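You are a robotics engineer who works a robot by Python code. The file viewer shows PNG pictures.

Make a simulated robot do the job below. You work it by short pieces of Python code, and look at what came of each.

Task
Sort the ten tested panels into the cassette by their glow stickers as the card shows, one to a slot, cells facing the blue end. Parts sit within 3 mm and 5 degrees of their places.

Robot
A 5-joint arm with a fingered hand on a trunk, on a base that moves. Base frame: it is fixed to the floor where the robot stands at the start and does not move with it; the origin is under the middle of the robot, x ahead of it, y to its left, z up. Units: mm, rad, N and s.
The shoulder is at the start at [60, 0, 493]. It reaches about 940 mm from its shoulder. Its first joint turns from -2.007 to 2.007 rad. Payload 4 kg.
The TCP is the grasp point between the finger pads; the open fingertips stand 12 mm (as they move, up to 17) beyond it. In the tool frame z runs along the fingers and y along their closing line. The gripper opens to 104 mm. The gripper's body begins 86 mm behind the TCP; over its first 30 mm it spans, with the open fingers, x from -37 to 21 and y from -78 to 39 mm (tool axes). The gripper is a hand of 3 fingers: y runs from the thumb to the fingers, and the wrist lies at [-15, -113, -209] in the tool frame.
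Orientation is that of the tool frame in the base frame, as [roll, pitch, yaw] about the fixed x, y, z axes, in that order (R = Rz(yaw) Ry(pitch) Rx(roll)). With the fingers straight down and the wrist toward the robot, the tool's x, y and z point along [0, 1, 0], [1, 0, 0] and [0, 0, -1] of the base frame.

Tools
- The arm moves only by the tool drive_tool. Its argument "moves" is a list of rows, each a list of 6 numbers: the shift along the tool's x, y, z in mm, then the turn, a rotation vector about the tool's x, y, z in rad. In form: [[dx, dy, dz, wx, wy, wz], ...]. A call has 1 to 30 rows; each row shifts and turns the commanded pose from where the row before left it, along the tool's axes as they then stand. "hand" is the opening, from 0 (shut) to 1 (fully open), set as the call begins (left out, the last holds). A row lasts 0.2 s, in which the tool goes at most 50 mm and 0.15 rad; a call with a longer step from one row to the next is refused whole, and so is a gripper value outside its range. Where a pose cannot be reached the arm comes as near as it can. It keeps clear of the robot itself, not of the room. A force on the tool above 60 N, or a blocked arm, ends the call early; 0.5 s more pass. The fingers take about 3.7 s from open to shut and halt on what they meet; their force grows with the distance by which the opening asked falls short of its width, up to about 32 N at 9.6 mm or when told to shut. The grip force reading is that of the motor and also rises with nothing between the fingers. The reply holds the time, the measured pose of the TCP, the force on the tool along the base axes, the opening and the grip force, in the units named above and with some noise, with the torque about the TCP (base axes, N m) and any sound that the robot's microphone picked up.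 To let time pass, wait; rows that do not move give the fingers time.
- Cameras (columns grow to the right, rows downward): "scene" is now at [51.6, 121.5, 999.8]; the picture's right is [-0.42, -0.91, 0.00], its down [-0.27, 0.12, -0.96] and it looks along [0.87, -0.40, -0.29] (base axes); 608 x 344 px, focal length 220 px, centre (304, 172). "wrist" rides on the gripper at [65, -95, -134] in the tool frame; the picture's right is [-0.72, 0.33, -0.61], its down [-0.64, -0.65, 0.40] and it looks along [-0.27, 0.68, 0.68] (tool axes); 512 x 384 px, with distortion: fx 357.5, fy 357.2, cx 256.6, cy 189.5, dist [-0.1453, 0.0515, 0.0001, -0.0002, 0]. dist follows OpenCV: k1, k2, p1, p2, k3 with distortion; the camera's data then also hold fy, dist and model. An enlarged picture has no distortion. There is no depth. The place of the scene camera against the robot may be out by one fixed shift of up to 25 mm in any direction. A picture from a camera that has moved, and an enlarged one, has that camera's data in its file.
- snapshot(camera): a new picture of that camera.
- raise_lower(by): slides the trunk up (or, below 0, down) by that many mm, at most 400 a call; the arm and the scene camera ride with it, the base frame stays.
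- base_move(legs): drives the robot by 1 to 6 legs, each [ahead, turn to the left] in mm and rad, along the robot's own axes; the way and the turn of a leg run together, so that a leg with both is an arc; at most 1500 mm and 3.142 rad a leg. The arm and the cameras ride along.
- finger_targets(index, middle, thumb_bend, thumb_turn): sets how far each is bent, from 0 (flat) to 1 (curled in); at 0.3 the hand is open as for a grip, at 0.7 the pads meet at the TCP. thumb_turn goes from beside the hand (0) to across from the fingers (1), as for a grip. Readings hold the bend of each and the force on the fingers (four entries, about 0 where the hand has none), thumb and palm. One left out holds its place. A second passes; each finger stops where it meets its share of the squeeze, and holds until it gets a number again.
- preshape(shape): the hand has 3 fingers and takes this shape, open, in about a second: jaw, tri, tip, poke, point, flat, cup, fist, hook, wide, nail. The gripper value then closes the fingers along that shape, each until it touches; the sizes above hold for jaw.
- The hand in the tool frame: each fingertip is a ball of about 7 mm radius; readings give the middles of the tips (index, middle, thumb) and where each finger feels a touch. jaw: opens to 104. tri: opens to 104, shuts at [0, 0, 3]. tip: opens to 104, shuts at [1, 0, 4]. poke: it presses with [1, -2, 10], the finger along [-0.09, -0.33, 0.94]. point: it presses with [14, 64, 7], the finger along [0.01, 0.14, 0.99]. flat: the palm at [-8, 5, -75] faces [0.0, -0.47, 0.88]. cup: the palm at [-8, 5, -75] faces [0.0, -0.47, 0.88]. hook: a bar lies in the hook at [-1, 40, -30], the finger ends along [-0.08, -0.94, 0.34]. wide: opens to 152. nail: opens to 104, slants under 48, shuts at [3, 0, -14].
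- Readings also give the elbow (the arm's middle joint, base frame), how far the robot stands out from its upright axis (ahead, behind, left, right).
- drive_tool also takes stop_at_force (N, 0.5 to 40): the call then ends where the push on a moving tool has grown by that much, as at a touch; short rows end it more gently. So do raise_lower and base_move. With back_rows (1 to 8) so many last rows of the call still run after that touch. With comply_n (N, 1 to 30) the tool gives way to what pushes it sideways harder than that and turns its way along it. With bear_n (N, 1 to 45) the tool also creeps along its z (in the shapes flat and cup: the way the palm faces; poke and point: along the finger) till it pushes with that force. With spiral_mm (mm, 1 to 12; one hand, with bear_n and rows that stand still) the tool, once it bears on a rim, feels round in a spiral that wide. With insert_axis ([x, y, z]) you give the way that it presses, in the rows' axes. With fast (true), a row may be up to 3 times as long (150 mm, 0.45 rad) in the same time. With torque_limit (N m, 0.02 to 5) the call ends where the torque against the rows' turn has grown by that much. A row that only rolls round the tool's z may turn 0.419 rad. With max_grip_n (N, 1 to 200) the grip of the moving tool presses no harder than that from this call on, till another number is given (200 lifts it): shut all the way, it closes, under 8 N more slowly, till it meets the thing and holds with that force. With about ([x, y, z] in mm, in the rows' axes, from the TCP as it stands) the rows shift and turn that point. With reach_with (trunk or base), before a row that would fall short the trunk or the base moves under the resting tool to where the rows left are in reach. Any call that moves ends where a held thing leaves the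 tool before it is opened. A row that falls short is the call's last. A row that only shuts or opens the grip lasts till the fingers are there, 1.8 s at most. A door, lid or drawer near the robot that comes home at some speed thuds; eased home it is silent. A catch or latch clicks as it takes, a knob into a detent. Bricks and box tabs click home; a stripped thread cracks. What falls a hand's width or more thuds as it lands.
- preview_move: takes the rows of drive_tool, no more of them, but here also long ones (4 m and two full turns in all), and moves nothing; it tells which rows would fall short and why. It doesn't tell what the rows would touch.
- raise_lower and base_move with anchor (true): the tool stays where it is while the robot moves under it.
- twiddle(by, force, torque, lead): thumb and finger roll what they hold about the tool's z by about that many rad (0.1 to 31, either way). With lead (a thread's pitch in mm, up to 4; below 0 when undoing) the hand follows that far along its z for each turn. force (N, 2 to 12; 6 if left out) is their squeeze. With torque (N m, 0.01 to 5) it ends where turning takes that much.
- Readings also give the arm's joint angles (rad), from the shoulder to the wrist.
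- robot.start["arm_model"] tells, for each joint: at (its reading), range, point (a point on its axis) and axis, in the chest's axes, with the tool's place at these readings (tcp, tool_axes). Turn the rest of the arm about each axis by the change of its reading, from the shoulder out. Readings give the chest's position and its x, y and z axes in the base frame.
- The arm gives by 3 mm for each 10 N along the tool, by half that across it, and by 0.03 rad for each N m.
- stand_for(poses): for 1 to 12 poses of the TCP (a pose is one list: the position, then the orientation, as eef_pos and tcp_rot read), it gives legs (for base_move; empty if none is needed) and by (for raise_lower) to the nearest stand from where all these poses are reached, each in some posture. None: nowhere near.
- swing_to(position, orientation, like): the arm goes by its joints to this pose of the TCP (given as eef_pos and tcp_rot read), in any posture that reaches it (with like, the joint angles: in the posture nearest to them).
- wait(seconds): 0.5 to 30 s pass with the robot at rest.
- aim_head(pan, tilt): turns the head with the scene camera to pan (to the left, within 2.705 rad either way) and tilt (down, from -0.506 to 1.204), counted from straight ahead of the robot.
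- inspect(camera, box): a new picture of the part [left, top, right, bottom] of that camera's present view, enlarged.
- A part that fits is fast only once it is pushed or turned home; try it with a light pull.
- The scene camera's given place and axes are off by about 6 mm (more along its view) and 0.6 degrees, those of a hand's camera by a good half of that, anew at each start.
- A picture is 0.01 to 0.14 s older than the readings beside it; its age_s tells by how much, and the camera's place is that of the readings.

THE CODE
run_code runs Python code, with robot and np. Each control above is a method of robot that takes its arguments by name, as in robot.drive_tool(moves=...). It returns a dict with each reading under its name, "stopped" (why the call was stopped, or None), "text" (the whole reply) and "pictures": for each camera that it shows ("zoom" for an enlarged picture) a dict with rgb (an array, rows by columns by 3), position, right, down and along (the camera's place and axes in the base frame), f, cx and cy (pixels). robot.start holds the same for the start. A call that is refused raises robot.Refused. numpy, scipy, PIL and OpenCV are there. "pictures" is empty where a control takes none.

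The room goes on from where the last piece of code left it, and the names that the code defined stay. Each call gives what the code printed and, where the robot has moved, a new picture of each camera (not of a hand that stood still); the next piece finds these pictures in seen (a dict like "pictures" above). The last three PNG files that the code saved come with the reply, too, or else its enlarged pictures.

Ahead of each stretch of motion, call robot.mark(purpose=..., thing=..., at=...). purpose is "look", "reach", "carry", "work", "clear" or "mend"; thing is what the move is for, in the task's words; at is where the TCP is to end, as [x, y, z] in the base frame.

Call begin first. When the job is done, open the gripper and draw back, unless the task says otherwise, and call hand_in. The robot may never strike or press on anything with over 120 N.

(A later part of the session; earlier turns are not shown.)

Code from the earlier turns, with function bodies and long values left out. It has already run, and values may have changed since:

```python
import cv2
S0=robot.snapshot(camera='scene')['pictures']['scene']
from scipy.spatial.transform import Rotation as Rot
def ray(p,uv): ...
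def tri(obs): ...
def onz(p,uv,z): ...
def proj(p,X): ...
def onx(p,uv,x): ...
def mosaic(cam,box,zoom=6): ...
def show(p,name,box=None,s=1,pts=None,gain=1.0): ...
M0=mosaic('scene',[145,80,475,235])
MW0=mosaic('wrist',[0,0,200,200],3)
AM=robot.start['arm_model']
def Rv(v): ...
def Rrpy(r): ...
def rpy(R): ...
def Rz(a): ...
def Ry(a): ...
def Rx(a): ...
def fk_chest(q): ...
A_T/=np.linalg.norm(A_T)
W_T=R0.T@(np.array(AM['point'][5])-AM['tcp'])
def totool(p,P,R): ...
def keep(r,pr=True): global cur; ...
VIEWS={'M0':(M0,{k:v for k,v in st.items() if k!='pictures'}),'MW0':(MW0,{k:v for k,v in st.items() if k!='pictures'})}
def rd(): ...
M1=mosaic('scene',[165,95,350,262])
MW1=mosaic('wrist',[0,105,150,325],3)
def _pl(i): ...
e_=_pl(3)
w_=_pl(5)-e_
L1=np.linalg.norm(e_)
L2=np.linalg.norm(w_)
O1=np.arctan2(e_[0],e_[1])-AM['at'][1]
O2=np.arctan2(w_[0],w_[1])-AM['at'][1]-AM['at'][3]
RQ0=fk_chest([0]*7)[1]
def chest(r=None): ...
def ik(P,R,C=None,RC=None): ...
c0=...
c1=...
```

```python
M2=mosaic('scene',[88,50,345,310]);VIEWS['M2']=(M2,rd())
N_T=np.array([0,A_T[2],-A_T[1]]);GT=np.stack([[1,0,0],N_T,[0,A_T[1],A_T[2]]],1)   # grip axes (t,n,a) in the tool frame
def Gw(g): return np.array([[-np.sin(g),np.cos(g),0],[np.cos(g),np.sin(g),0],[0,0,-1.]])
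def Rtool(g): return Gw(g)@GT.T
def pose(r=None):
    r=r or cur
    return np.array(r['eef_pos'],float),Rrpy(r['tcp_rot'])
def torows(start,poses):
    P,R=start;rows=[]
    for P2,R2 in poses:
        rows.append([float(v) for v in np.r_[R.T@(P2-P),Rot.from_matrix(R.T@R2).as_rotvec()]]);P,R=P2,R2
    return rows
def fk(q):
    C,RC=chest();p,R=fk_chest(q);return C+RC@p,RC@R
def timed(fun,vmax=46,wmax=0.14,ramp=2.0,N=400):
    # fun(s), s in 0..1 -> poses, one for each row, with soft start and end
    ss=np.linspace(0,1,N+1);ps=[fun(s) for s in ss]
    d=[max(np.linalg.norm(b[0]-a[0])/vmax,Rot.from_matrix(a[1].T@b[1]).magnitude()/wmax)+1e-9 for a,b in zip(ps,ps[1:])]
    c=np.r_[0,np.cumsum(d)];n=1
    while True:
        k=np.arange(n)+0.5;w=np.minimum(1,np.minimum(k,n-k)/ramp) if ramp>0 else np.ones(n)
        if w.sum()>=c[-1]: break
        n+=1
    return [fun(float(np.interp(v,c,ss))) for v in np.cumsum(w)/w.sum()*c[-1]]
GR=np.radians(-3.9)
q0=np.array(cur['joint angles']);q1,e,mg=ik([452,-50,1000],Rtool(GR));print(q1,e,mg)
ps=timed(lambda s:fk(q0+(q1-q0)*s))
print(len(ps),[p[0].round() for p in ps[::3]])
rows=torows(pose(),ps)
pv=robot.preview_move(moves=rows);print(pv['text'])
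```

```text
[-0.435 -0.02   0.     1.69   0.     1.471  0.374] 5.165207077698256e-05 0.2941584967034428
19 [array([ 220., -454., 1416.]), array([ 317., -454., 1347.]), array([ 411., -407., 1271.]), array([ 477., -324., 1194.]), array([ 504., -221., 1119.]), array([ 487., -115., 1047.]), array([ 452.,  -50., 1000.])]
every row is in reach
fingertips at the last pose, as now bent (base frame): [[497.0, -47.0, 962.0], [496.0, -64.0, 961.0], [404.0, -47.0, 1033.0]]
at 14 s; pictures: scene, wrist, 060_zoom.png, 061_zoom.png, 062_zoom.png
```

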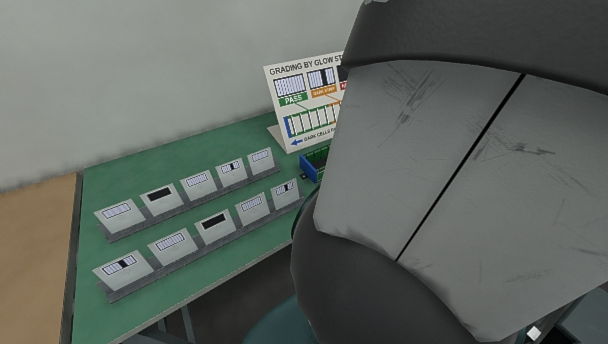

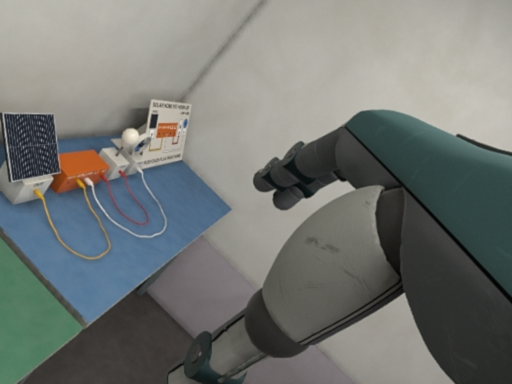

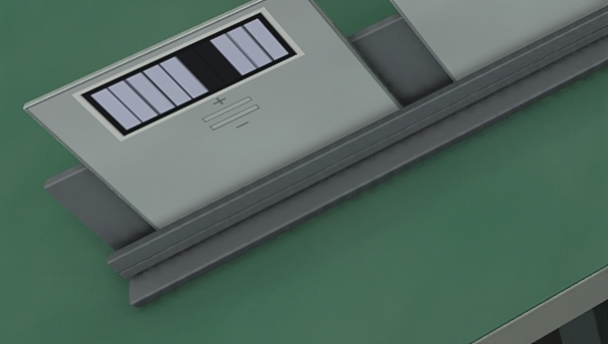

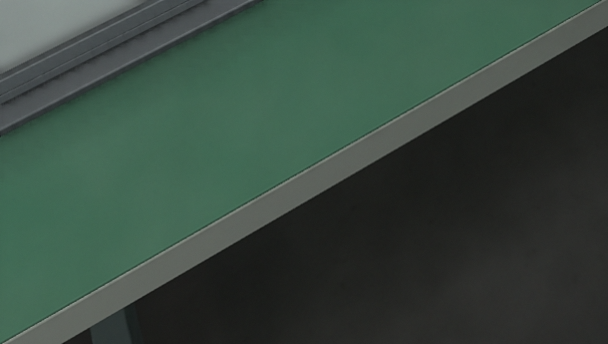

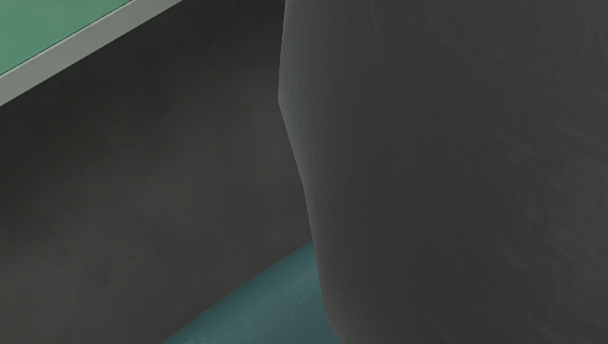

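```python
robot.mark(purpose='reach',thing='no glow panel, front row',at=[452,-50,1000])
keep(robot.preshape(shape='nail'),False);print(cur['fingertips'],cur['bend'])
rows=torows(pose(),ps)
keep(robot.drive_tool(moves=rows,hand=0.1,max_grip_n=10));CMD=ps[-1]
print(CMD[0],rpy(CMD[1]))
w=robot.snapshot(camera='wrist')['pictures']['wrist'];show(w,'a.png',s=2,gain=1.3)
```

```text
[[0.8, 58.0, 2.8], [-8.8, -2.9, -45.6], [0.1, -59.0, 1.9]] [0.31, 0.92, 0.3, 0.97]
clock: 19.2
eef_pos: [451.2, -49.9, 998.1]
tcp_rot: [-2.498, 0.001, 1.505]
force: [-0.3, -0.1, -0.1]
torque: [0.0, 0.04, 0.0]
opening: 11.7
gripper_force: 0.0
shape: nail
bend: [0.74, 0.93, 0.5, 1.0]
finger forces: [0.0, 0.0, 0.0, 0.0, 0.0, 0.1]
fingertips: [[3.1, 12.5, -13.7], [-9.0, -4.6, -47.9], [2.6, -13.0, -15.1]]
joint angles: [-0.438, -0.021, 0.0, 1.693, 0.0, 1.471, 0.375]
elbow: [145.9, -175.8, 1232.8]
joints allow a turn about the tool's z of: [0.0, 0.0]
trunk travel left (down, up): [-406.0, 584.0]
robot x, y, heading: [57.4, -179.8, -0.126]
stands out: [462.0, 286.0, 326.0, 326.0]
chest position: [57.6, -176.6, 893.3]
chest axes: [[0.9916, -0.129, 0.0], [0.129, 0.9916, -0.0001], [0.0001, 0.0001, 1.0]]
head pan, tilt: [-0.499, 0.801]
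[ 451.988  -50.034 1000.049] [-2.496  0.     1.503]
at 19 s; pictures: scene, wrist, a.png
```

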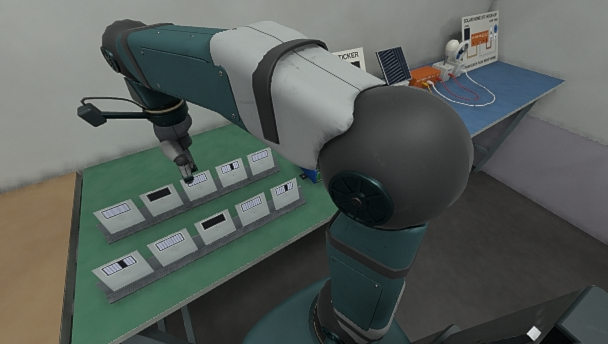

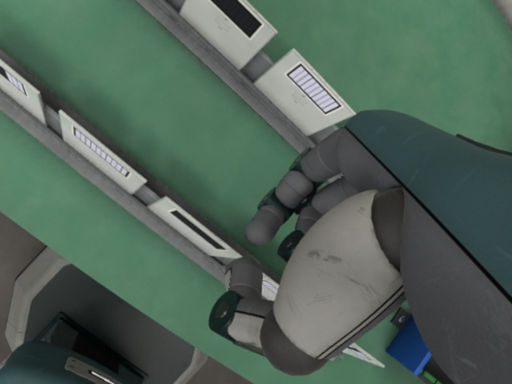

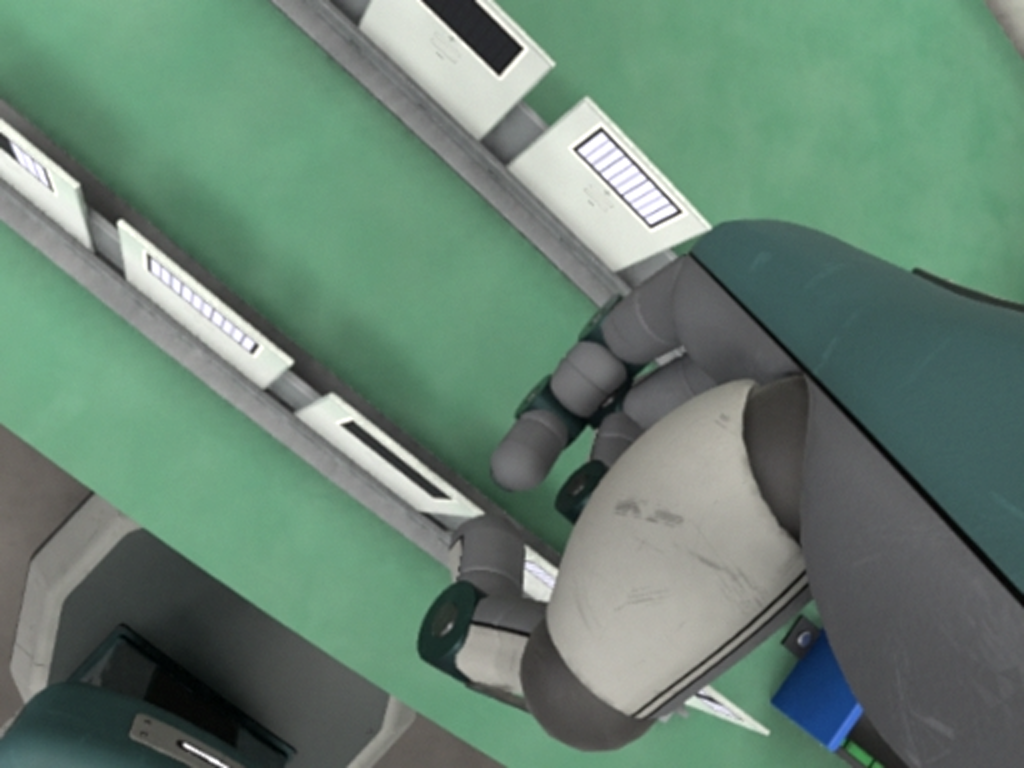

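```python
MW3=mosaic('wrist',[0,0,450,384],3);VIEWS['MW3']=(MW3,rd())
M3=mosaic('scene',[140,120,241,230]);VIEWS['M3']=(M3,rd())
def tips(r=None):
    r=r or cur
    return np.array(r['fingertips'])@GT
keep(robot.finger_targets(thumb_bend=0.68))
print(tips())
z=robot.inspect(camera='wrist',box=[170,170,370,370])['pictures']['zoom'];show(z,'a.png',s=2,gain=1.5)
z=robot.inspect(camera='scene',box=[140,140,241,197])['pictures']['zoom'];show(z,'b.png',s=1.5,gain=1.5)
```

```text
clock: 20.5
eef_pos: [451.1, -48.9, 997.9]
tcp_rot: [-2.498, 0.001, 1.505]
force: [-1.1, -0.2, -0.4]
mean force: [-0.03, 0.15, 0.07]
torque: [0.04, 0.02, 0.0]
opening: 3.6
gripper_force: 0.0
shape: fingers
bend: [0.74, 0.93, 0.62, 1.0]
finger forces: [0.1, 0.0, 0.1, 0.0, 0.0, 0.1]
fingertips: [[3.1, 12.5, -13.7], [-9.0, -4.6, -47.9], [0.7, -3.0, -3.6]]
joint angles: [-0.44, -0.019, 0.0, 1.691, 0.0, 1.471, 0.377]
elbow: [145.9, -175.8, 1232.8]
trunk travel left (down, up): [-406.0, 584.0]
robot x, y, heading: [57.4, -179.8, -0.126]
stands out: [462.0, 286.0, 326.0, 326.0]
chest position: [57.5, -176.6, 893.3]
chest axes: [[0.9917, -0.129, 0.0], [0.129, 0.9917, -0.0001], [0.0, 0.0001, 1.0]]
head pan, tilt: [-0.499, 0.801]
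[[  3.1    18.228  -3.419]
 [ -9.     25.152 -41.024]
 [  0.7    -0.23   -4.681]]
at 20 s; pictures: scene, wrist, a.png, b.png
```

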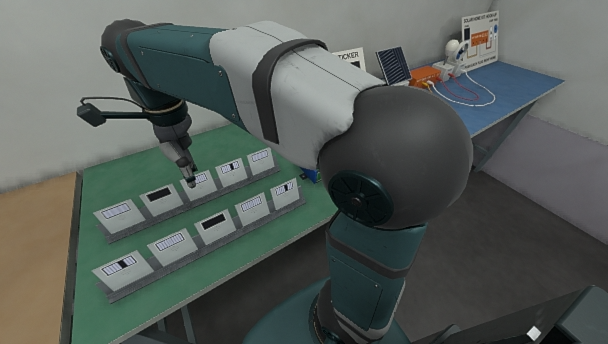

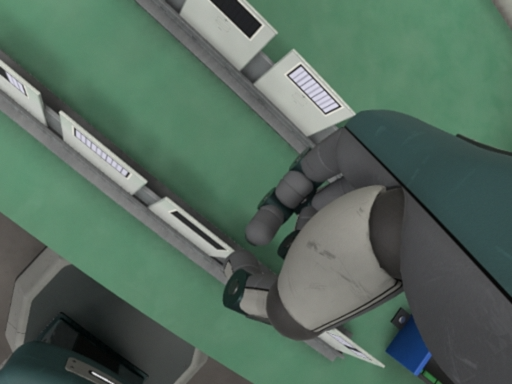

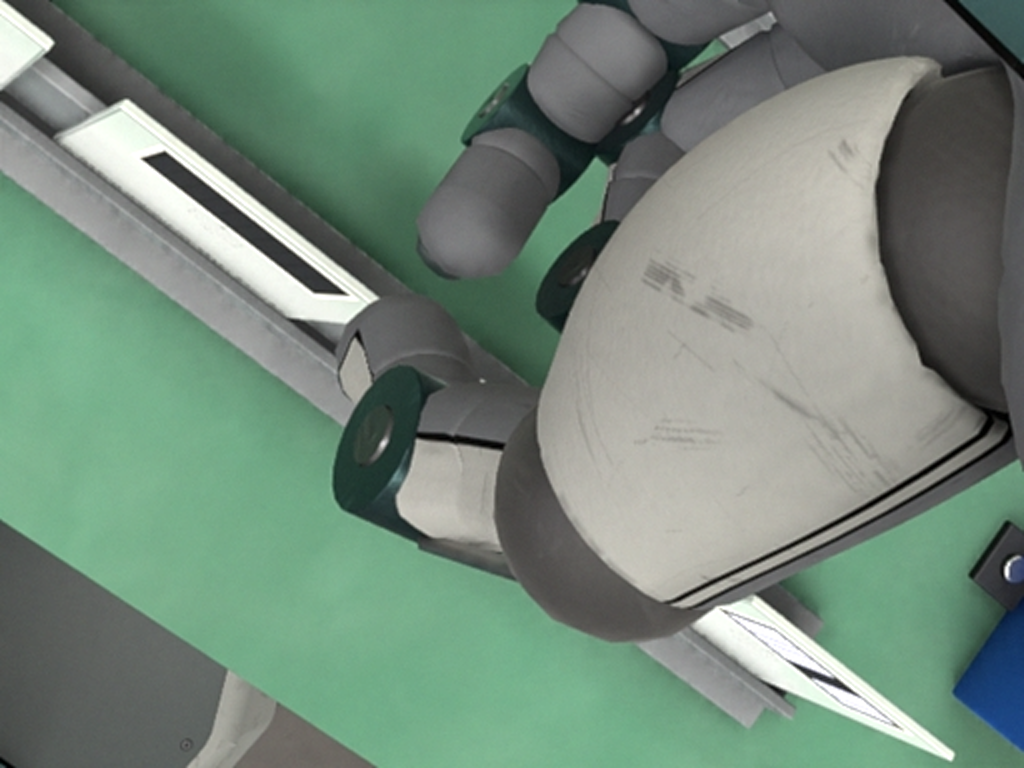

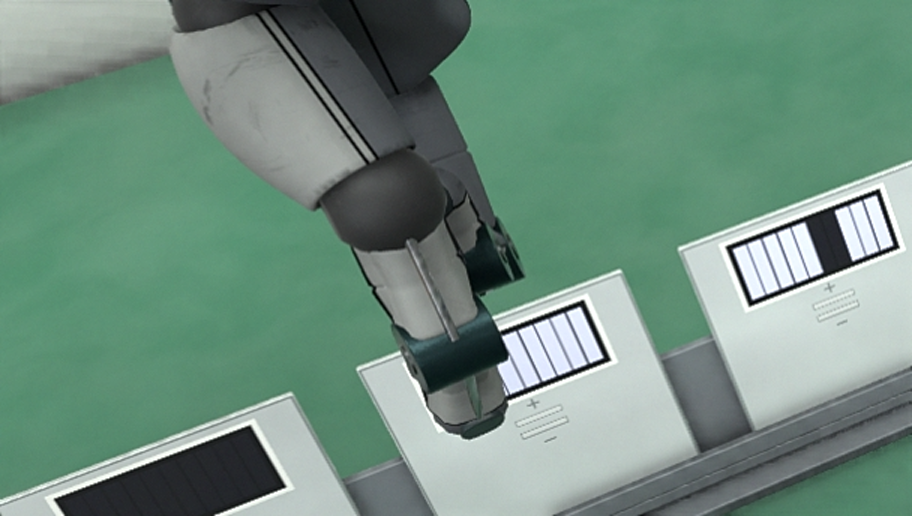

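```python
r=robot.snapshot(camera='wrist');print(r['text'])
w=r['pictures']['wrist']
P,R=pose()
def togrip(p,r=None):
    P,R=pose(r);return totool(p,P,R@GT)
z=robot.inspect(camera='wrist',box=[170,170,370,370])['pictures']['zoom']
g=togrip(z);print(g['position'])
show(z,'a.png',s=2,gain=1.5,pts=proj(g,tips()))
for x in (8,10,12): print('IP',onx(g,(372/2,434/2),x),'DIP',onx(g,(493/2,103/2),x+2))
```

```text
taken
[  64.314    5.527 -166.053]
IP [  8.    -11.111 -30.726] DIP [10.    29.774  4.329]
IP [ 10.    -10.52  -35.532] DIP [12.    28.881 -1.945]
IP [ 12.     -9.929 -40.338] DIP [14.    27.988 -8.219]
at 20 s; pictures: a.png
```

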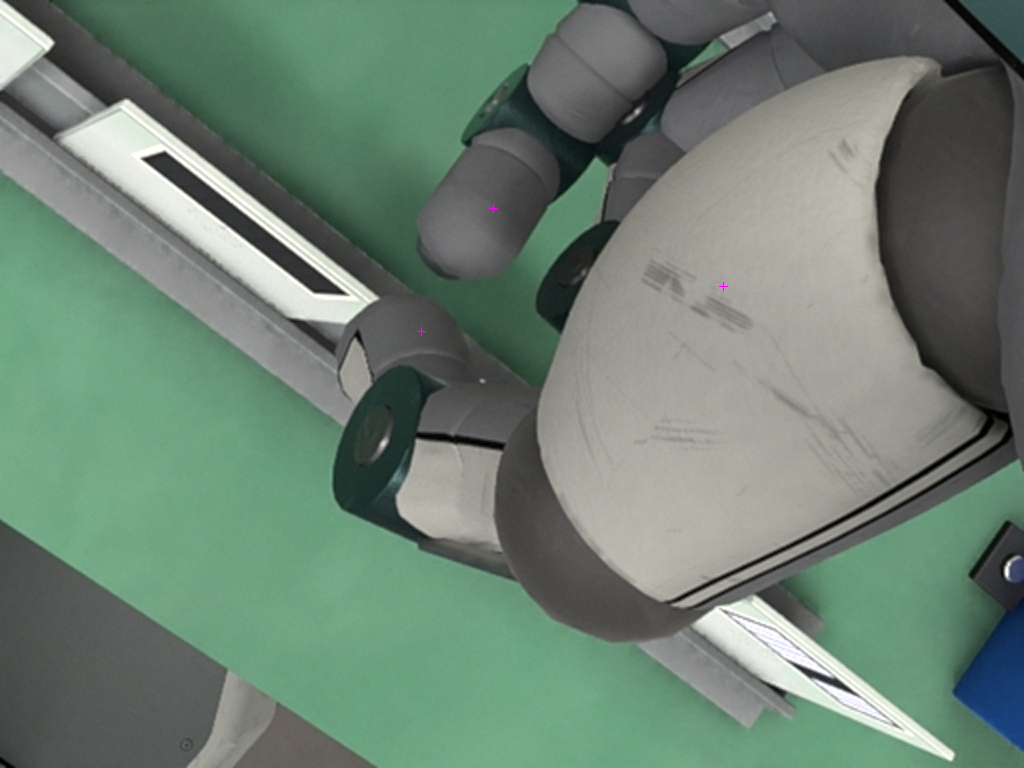

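```python
from scipy.ndimage import map_coordinates,gaussian_filter
from scipy.optimize import least_squares
def gray(p):
    if 'g' not in p: p['g']=gaussian_filter(p['rgb'].astype(float).mean(2),0.7)
    return p['g']
def samp(img,pts): return map_coordinates(img,[pts[...,1]-0.5,pts[...,0]-0.5],order=1,mode='nearest')
def edgepts(img,a,b,rng=4,sign=0,n=20,lo=0.1,hi=0.9,thr=4):
    a=np.array(a,float);b=np.array(b,float);d=(b-a)/np.linalg.norm(b-a);nr=np.array([-d[1],d[0]])
    ts=np.arange(-rng,rng+0.01,0.25);out=[]
    for s in np.linspace(lo,hi,n):
        c=a+(b-a)*s;v=samp(img,c+ts[:,None]*nr);g=np.gradient(gaussian_filter(v,1.5),0.25)
        g=np.abs(g) if sign==0 else g*sign
        i=np.argmax(g)
        if 0<i<len(ts)-1 and g[i]>thr:
            o=0.5*(g[i-1]-g[i+1])/(g[i-1]-2*g[i]+g[i+1]-1e-9);out.append(c+nr*(ts[i]+0.25*o))
    return np.array(out)
def fitline(P):
    P=np.array(P);k=np.ones(len(P),bool)
    for it in range(4):
        c=P[k].mean(0);n=np.linalg.svd(P[k]-c)[2][1];r=np.abs((P-c)@n);k=r<=max(0.3,2.2*np.median(r))
    return np.r_[n,-n@c]
def stickers(p,amin=300):
    g=gray(p);m=((g<0.62*cv2.dilate(g,np.ones((9,9))))|(g<50)).astype(np.uint8);out=[]
    cs,h=cv2.findContours(m,cv2.RETR_CCOMP,cv2.CHAIN_APPROX_NONE)
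    for c,hh in zip(cs,h[0]):
        if hh[3]>=0: continue
        hull=cv2.convexHull(c);A=cv2.contourArea(hull)
        if A<amin or cv2.contourArea(c)<0.88*A: continue
        q=cv2.approxPolyDP(hull,0.02*cv2.arcLength(hull,True),True)[:,0].astype(float)+0.5
        if len(q)!=4: continue
        u,v=q[1]-q[0],q[2]-q[1]
        if u[0]*v[1]-u[1]*v[0]<0: q=q[::-1]
        try:
            for rng in (4,2.5):
                L=[fitline(edgepts(g,q[i],q[(i+1)%4],rng,-1)) for i in range(4)]
                q=np.array([(lambda x:x[:2]/x[2])(np.cross(L[i-1],L[i])) for i in range(4)])
            out.append(q)
        except Exception as e: pass
    return out
NAMES=['F1','F2','F3','F4','F5','B1','B2','B3','B4','B5']
def rackframe(k,rk):
    # origin: top middle of the sticker face; axes t (left), n (to the cells), a (down the panel)
    x,y,z,g,lean,gap=rk[:6];i=NAMES.index(k);G=Gw(g)
    o=np.array([x,y,z])+G[:,0]*((2-i%5)*98+rk[6+i])+G[:,1]*gap*(i//5)
    return o,Rv(G[:,0]*lean)@G
rk0=np.r_[468,-51,887,GR,np.radians(15),160,np.zeros(10)]
def stk(sd): w,t,b,o=sd;return np.array([[o+w/2,0,t],[o-w/2,0,t],[o-w/2,0,b],[o+w/2,0,b]])
sd0=np.array([54,5,29,0.])
OBS=[]
def addstickers(v,rk,cam=None,tol=45,names=NAMES):
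    p=VIEWS[v][0];qs=stickers(p);pc=cam or p;got=[]
    for k in names:
        o,G=rackframe(k,rk);X=o+stk(sd0)@G.T
        if np.min((X-pc['position'])@pc['along'])<20: continue
        e=proj(pc,X)
        best=None
        for q in qs:
            for r_ in range(4):
                qq=np.roll(q,r_,0);d=qq-e;sc=np.linalg.norm(d.mean(0))+3*np.abs(d-d.mean(0)).mean()
                if best is None or sc<best[0]: best=(sc,qq)
        if best and best[0]<tol: OBS.append(('stk',v,k,best[1]));got.append((k,round(best[0])))
    print(v,len(qs),got)
for v in ['M0','M1','M2','M3','MW3']: addstickers(v,rk0,tol=90)
show(M2,'a.png');show(MW3,'b.png',pts=np.vstack([o[3] for o in OBS if o[1]=='MW3']))
```

```text
M0 14 [('F1', 10), ('F2', 6), ('F3', 7), ('F4', 6), ('F5', 6), ('B1', 14), ('B2', 10), ('B3', 8), ('B4', 7), ('B5', 8)]
code16:21: RuntimeWarning: Mean of empty slice.
  c=P[k].mean(0);n=np.linalg.svd(P[k]-c)[2][1];r=np.abs((P-c)@n);k=r<=max(0.3,2.2*np.median(r))
numpy/_core/_methods.py:144: RuntimeWarning: invalid value encountered in scalar divide
  ret = ret.dtype.type(ret / rcount)
M1 9 [('F1', 6), ('F2', 5), ('F3', 4), ('F4', 4), ('B1', 9), ('B2', 8), ('B3', 7), ('B4', 6), ('B5', 7)]
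M2 14 [('F1', 16), ('F2', 10), ('F3', 8), ('F4', 8), ('F5', 8), ('B1', 19), ('B2', 14), ('B3', 12), ('B4', 10), ('B5', 9)]
M3 3 [('F3', 8), ('B2', 14), ('B4', 10)]
MW3 2 [('B3', 80)]
at 20 s; pictures: a.png, b.png
```

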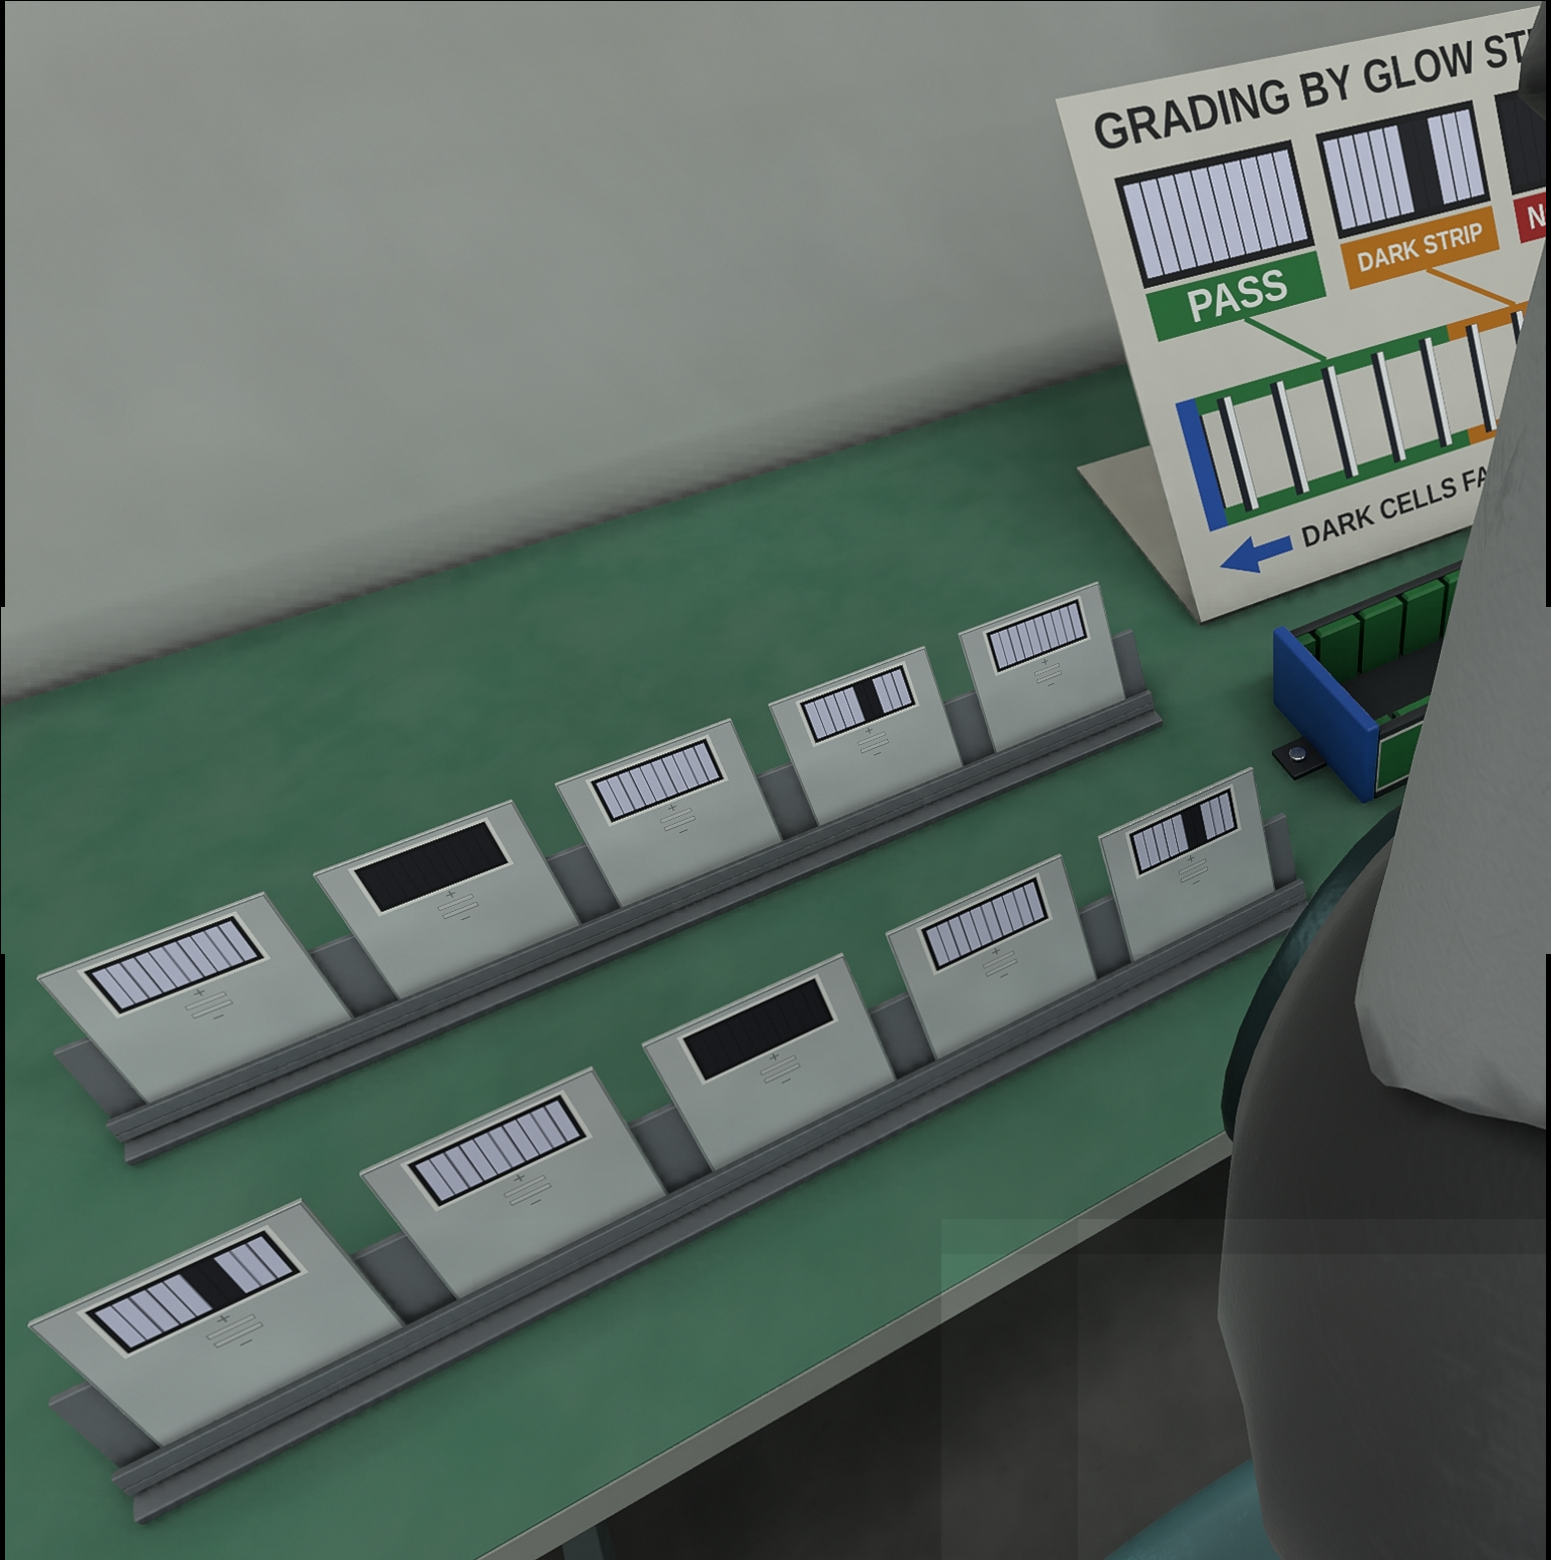

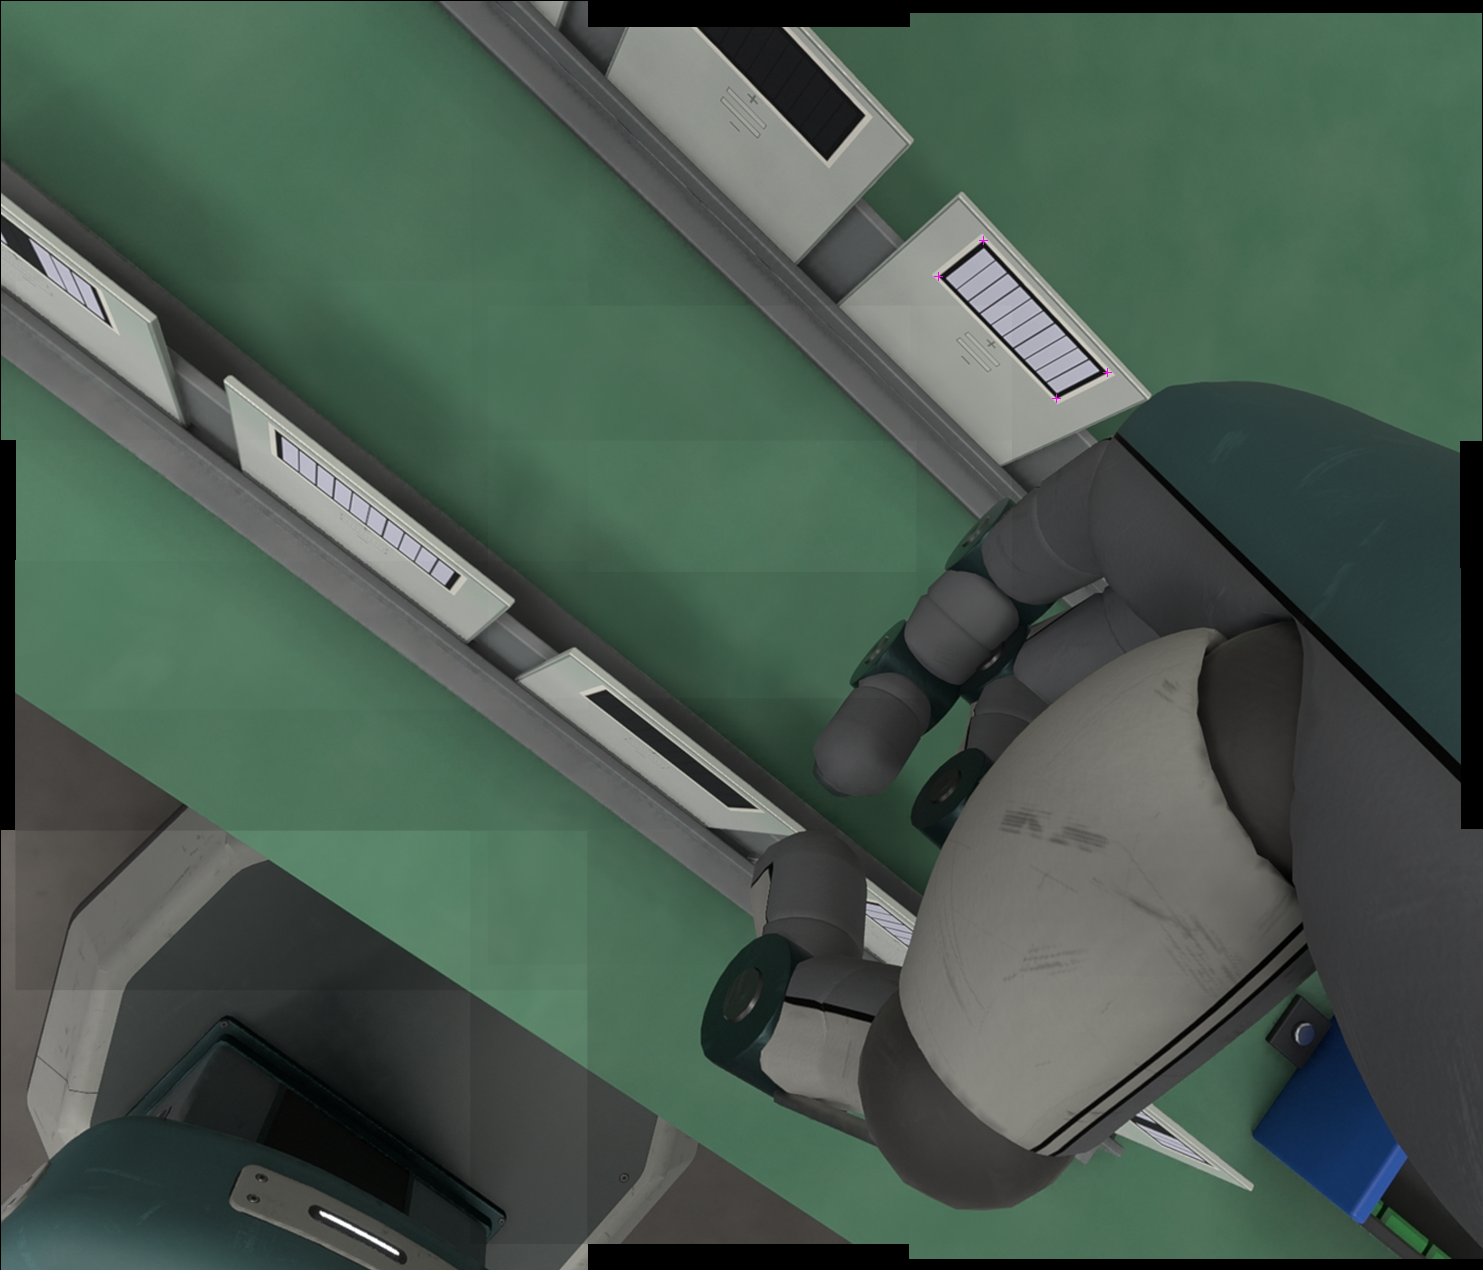

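```python
import warnings;warnings.filterwarnings('ignore')
cw={'F1':[None,(151,322)],'F2':[(226,381),(510,606)],'F3':[(572,653),None],'B2':[None,(908,145)],'B3':[(958,198),(1146,400)],'F5':[None,(1251,1190)]}
c2={'F1':[(30,1327),(302,1204)],'F2':[(361,1176),(593,1071)],'F3':[(643,1046),(843,957)],'F4':[(887,936),(1061,858)],'F5':[(1099,839),(1253,770)],'B1':[(38,979),(265,895)],'B2':[(314,876),(513,803)],'B3':[(556,786),(732,721)],'B4':[(769,706),(925,649)],'B5':[(959,635),(1099,584)]}
for v,c in (('M0',c0),('M1',c1),('M2',c2),('MW3',cw)):
    for k,l in c.items():
        for j in (0,1):
            if l[j] is not None: OBS.append(('pc',v,(k,j),np.array(l[j],float)))
FP={'screw':{'M2':(1297,753),'MW3':(1304,1034)},'dsBR':{'M0':(1597,235),'M2':(1499,249),'MW0':(346,93)},'ngBR':{'M0':(1745,233),'MW0':(494,171),'MW1':(198,232)},'ngBL':{'M0':(1617,235),'MW0':(369,105),'MW1':(51,239)},'cTR':{'M0':(1721,61),'MW1':(251,72)},'cTL':{'M0':(1205,39),'M2':(1056,99)},
'goT':{'M0':(1793,485),'MW0':(369,520)},'goB':{'M0':(1783,553),'MW0':(333,573)},'lTL':{'M0':(1564,504),'MW0':(46,517),'M2':(1378,738)},'FR':{'MW0':(560,516),'MW1':(222,574)}}
OBS.append(('tip','MW3',0,np.array([853.,755])));OBS.append(('tip','MW3',2,np.array([810.,885])))
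def corr(p,cal,dv=None,head=None):
    Rc=Rot.from_matrix(np.stack([p['right'],p['down'],p['along']],1)).as_matrix();q=dict(p)
    if p['cam']=='wrist':
        pos=p['position']+Rc@cal[0:3];Rc=Rc@Rv(cal[3:6])
    else:
        pos=p['position']+Rc@cal[6:9]+Rz(head if head is not None else cur['robot x, y, heading'][2])@cal[12:15];Rc=Rc@Rv(cal[9:12])
    if dv is not None: pos=pos+dv[:3];Rc=Rv(dv[3:])@Rc
    q['position']=pos;q['right'],q['down'],q['along']=Rc.T
    return q
SIGC=np.r_[2.5,2.5,4,.005,.005,.005,4,4,7,.008,.008,.008,14,14,14]
def BA():
    vs=sorted({o[1] for o in OBS}|{v for d in FP.values() for v in d});fp=list(FP)
    X0=np.array([tri([(VIEWS[v][0],uv) for v,uv in FP[n].items()])[0] for n in fp])
    x0=np.r_[np.zeros(15),rk0,sd0,np.zeros(6*len(vs)),X0.ravel()]
    def un(x): return x[:15],x[15:31],x[31:35],x[35:35+6*len(vs)].reshape(-1,6),x[35+6*len(vs):].reshape(-1,3)
    def res(x,det=False):
        cal,rk,sd,dv,X=un(x)
        cams={v:corr(VIEWS[v][0],cal,d,VIEWS[v][1]['robot x, y, heading'][2]) for v,d in zip(vs,dv)}
        fr={k:rackframe(k,rk) for k in NAMES}
        r=[cal/SIGC,(dv/np.r_[.4,.4,.4,.001,.001,.001]).ravel(),rk[6:]/1.5];D=[]
        for ty,v,k,uv in OBS:
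            if ty=='stk': o,G=fr[k];e=(proj(cams[v],o+stk(sd)@G.T)-uv).ravel();s=0.6
            elif ty=='pc': o,G=fr[k[0]];e=(proj(cams[v],o+G[:,0]*(39.8 if k[1]==0 else -39.8))-uv).ravel();s=1.3
            elif ty=='tip': P,R=pose(VIEWS[v][1]);e=(proj(cams[v],P+R@VIEWS[v][1]['fingertips'][k])-uv).ravel();s=7
            r.append(e/s);D.append((ty,v,k,e))
        for n,Xi in zip(fp,X):
            for v,uv in FP[n].items():
                e=(proj(cams[v],Xi)-uv).ravel();r.append(e/1.0);D.append(('fp',v,n,e))
        return D if det else np.concatenate(r)
    s=least_squares(res,x0,x_scale='jac',loss='soft_l1',f_scale=2)
    sg=np.sqrt(np.diag(np.linalg.pinv(s.jac.T@s.jac,rcond=1e-18)))
    cal,rk,sd,dv,X=un(s.x)
    print('cost',s.cost,len(s.fun));print('cal',cal,'\n  +-',sg[:15]);print('rk',rk[:3],np.degrees(rk[3:5]),rk[5:],'+-',sg[15:18]);print('sd',sd)
    for n,Xi in zip(fp,X): print(n,Xi.round(1),end='; ')
    print()
    for d in res(s.x,True):
        if np.abs(d[3]).max()>2.5: print(d)
    return cal,rk,sd,dict(zip(vs,dv)),dict(zip(fp,X))
CAL,RK,SD,DV,PTS=BA();print(DV)
```

```text
cost 56.58461268238413 515
cal [  2.125  -2.981   4.951  -0.006   0.001  -0.      0.789   3.041   0.03    0.002   0.009  -0.01  -14.511   0.13   -3.723] 
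  +- [0.948 0.995 1.698 0.002 0.002 0.002 3.858 1.347 1.647 0.001 0.001 0.001 2.328 3.677 2.254]
rk [447.483 -53.372 882.211] [-3.224 15.219] [159.948   0.208   0.127   0.062  -0.053  -0.225   0.089   0.048  -0.026  -0.068  -0.163] +- [0.752 1.23  1.691]
sd [52.585  4.378 28.238 -0.017]
screw [ 490.5 -355.8  803.3]; dsBR [ 671.1 -644.8  945.3]; ngBR [ 662.7 -780.7  944.4]; ngBL [ 671.  -664.2  944.9]; cTR [ 723.4 -807.8 1061.6]; cTL [ 765.8 -389.4 1061.2]; goT [ 437.3 -527.2  839.2]; goB [ 436.9 -529.1  803.9]; lTL [ 442.8 -373.8  843.5]; FR [ 429.4 -684.5  842.5]; 
('pc', 'M1', ('F1', 0), array([-0.042,  3.019]))
('pc', 'M1', ('F2', 0), array([0.995, 2.591]))
('tip', 'MW3', 0, array([12.208, -0.966]))
('tip', 'MW3', 2, array([6.078, 2.37 ]))
{'M0': array([ 0.29 ,  0.558, -0.083,  0.   , -0.   ,  0.   ]), 'M1': array([-0.14 ,  0.592, -0.089,  0.001,  0.   ,  0.   ]), 'M2': array([-0.184, -0.742,  0.197, -0.   ,  0.   , -0.   ]), 'M3': array([-0.086, -0.407, -0.024, -0.001,  0.   , -0.   ]), 'MW0': array([ 0.325,  0.002,  0.033,  0.001, -0.   ,  0.   ]), 'MW1': array([ 0.002, -0.002,  0.02 ,  0.   , -0.   , -0.   ]), 'MW3': array([-0.014, -0.308,  0.058, -0.   , -0.   ,  0.   ])}
at 20 s; pictures: none, as the robot has not moved
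```

```python
m=mosaic('wrist',[120,165,205,229],6);g=corr(m,CAL,DV['MW3'])
o,G=rackframe('F3',RK)
pts=[o+G@np.array(v) for v in [(40,0,0),(40,3,0),(40,0,80),(40,3,80),(40,0,74),(49,-1,74),(49,-4,74),(49,3,36),(49,6,36),(49,3,80)]]
show(m,'a.png',s=2,gain=1.6,pts=proj(g,pts))
show(M2,'b.png',box=[20,1300,220,1540],s=4,gain=1.6)
```

```text
at 20 s; pictures: a.png, b.png
```

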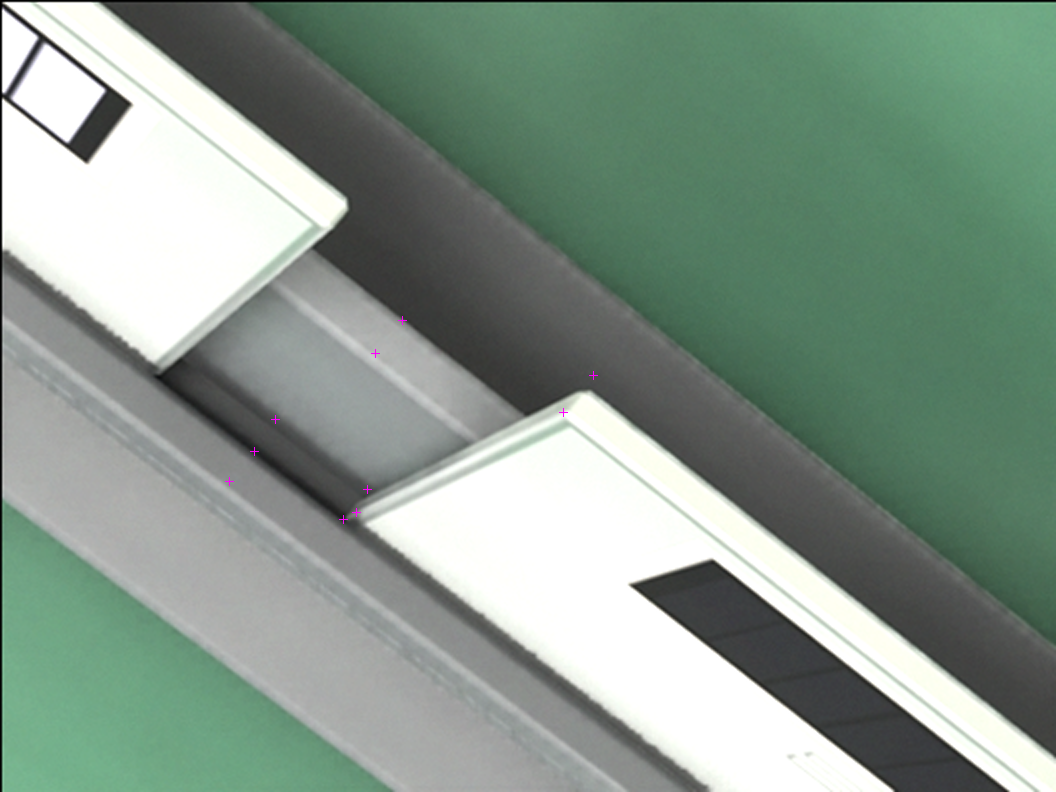

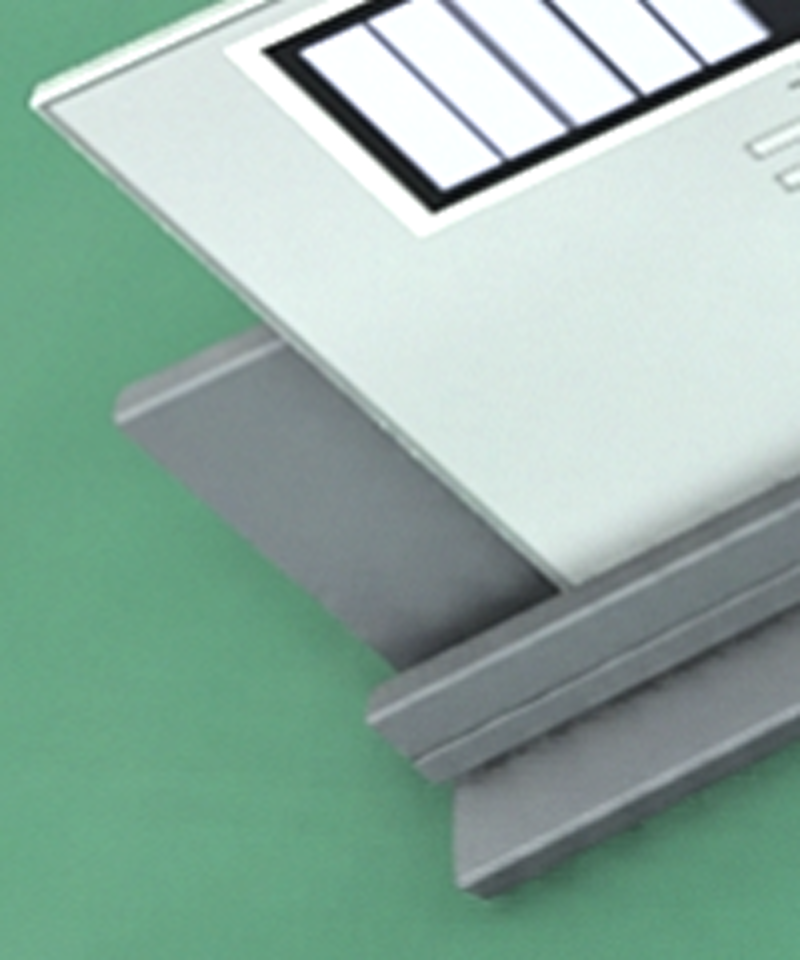

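```python
keep(robot.finger_targets(thumb_bend=0.52))
print(tips())
```

```text
clock: 21.6
eef_pos: [451.1, -48.9, 997.9]
tcp_rot: [-2.498, 0.001, 1.505]
force: [-0.3, 0.8, 0.3]
mean force: [-0.27, 0.19, 0.22]
torque: [-0.02, 0.0, 0.04]
opening: 29.3
gripper_force: 0.0
shape: fingers
bend: [0.74, 0.93, 0.46, 1.0]
finger forces: [0.0, 0.1, 0.1, 0.0, 0.1, 0.0]
fingertips: [[3.1, 12.5, -13.7], [-9.0, -4.6, -47.9], [-6.2, -27.7, 2.0]]
joint angles: [-0.44, -0.019, 0.0, 1.691, 0.0, 1.471, 0.377]
elbow: [145.9, -175.8, 1232.8]
trunk travel left (down, up): [-406.0, 584.0]
robot x, y, heading: [57.4, -179.8, -0.126]
stands out: [462.0, 286.0, 326.0, 326.0]
chest position: [57.5, -176.6, 893.3]
chest axes: [[0.9917, -0.129, 0.0], [0.129, 0.9917, -0.0001], [0.0, 0.0001, 1.0]]
head pan, tilt: [-0.499, 0.801]
[[  3.1    18.228  -3.419]
 [ -9.     25.152 -41.024]
 [ -6.2   -23.326 -15.072]]
at 22 s; pictures: scene, wrist
```

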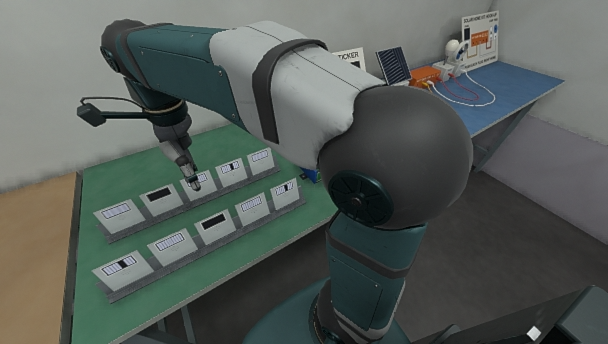

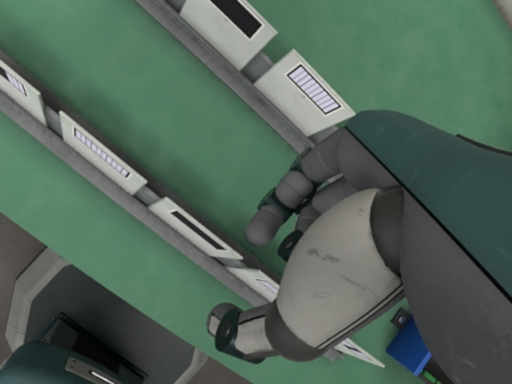

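```python
robot.mark(purpose='look',thing='the pinch for the panels',at=[452,-50,1000])
keep(robot.finger_targets(thumb_bend=0.74))
T=tips();print(T,T[0]-T[2],np.linalg.norm(T[0]-T[2]))
```

```text
clock: 22.9
eef_pos: [451.1, -48.9, 997.9]
tcp_rot: [-2.498, 0.001, 1.505]
force: [0.1, -0.6, 0.5]
mean force: [-0.17, 0.02, -0.11]
torque: [0.02, -0.02, 0.02]
opening: 0.8
gripper_force: 0.1
shape: fingers
bend: [0.73, 0.93, 0.74, 1.0]
finger forces: [0.0, 0.0, 0.0, 0.1, 0.1, 0.0]
fingertips: [[3.1, 12.5, -13.7], [-9.0, -4.6, -47.9], [-1.5, 2.9, -2.8]]
joint angles: [-0.44, -0.019, 0.0, 1.691, 0.0, 1.471, 0.377]
elbow: [145.9, -175.8, 1232.8]
trunk travel left (down, up): [-406.0, 584.0]
robot x, y, heading: [57.4, -179.8, -0.126]
stands out: [462.0, 286.0, 326.0, 326.0]
chest position: [57.5, -176.6, 893.3]
chest axes: [[0.9917, -0.129, 0.0], [0.129, 0.9917, -0.0001], [0.0, 0.0001, 1.0]]
head pan, tilt: [-0.499, 0.801]
[[  3.1    18.228  -3.419]
 [ -9.     25.152 -41.024]
 [ -1.5     4.001  -0.491]] [ 4.6   14.227 -2.928] 15.23581305946923
at 23 s; pictures: scene, wrist
```

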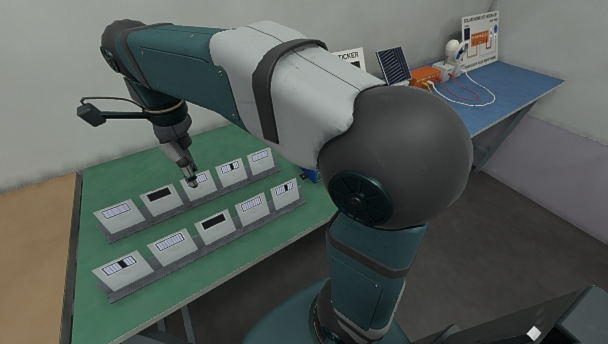

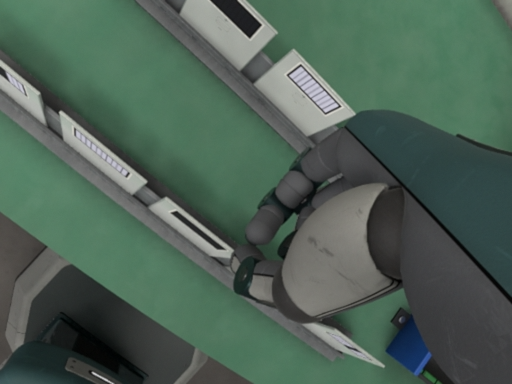

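```python
def ft(**k):
    keep(robot.finger_targets(**k),False);T=tips();d=T[0]-T[2]
    print(k,'t',cur['clock'],'bend',cur['bend'],'F',cur['finger forces'],cur['gripper_force'],'open',cur['opening'],'idx',T[0].round(1),'th',T[2].round(1),'d',d.round(1),round(np.linalg.norm(d),1),cur['stopped'])
ft(thumb_bend=0.82);print(cur['text'])
z=robot.inspect(camera='wrist',box=[190,190,330,330])['pictures']['zoom'];show(z,'a.png',s=1.5,gain=1.5)
ft(thumb_bend=0.56)
```

```text
{'thumb_bend': 0.82} t 23.9 bend [0.73, 0.93, 0.81, 1.0] F [0.0, 0.0, 0.0, 0.0, 0.0, 0.0] 0.1 open 0.0 idx [ 3.2 19.9 -1.5] th [-0.1  5.8  1.8] d [ 3.3 14.2 -3.3] 14.9 None
clock: 23.9
eef_pos: [451.1, -48.9, 997.9]
tcp_rot: [-2.498, 0.001, 1.505]
force: [-0.2, -0.1, -0.2]
mean force: [-0.12, -0.05, 0.03]
torque: [-0.02, 0.0, 0.03]
opening: 0.0
gripper_force: 0.1
shape: fingers
bend: [0.73, 0.93, 0.81, 1.0]
finger forces: [0.0, 0.0, 0.0, 0.0, 0.0, 0.0]
fingertips: [[3.2, 15.0, -13.2], [-9.0, -4.6, -47.9], [-0.1, 5.7, -2.0]]
joint angles: [-0.44, -0.019, 0.0, 1.691, 0.0, 1.471, 0.377]
elbow: [145.9, -175.8, 1232.8]
trunk travel left (down, up): [-406.0, 584.0]
robot x, y, heading: [57.4, -179.8, -0.126]
stands out: [462.0, 286.0, 326.0, 326.0]
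chest position: [57.5, -176.6, 893.3]
chest axes: [[0.9917, -0.129, 0.0], [0.129, 0.9917, -0.0001], [0.0, 0.0001, 1.0]]
head pan, tilt: [-0.499, 0.801]
{'thumb_bend': 0.56} t 25.2 bend [0.73, 0.93, 0.48, 1.0] F [0.0, 0.0, 0.1, 0.0, 0.0, 0.0] 0.0 open 14.8 idx [ 3.  18.2 -2.3] th [-3.1 -9.9 -6.1] d [ 6.1 28.2  3.8] 29.1 None
at 25 s; pictures: scene, wrist, a.png
```

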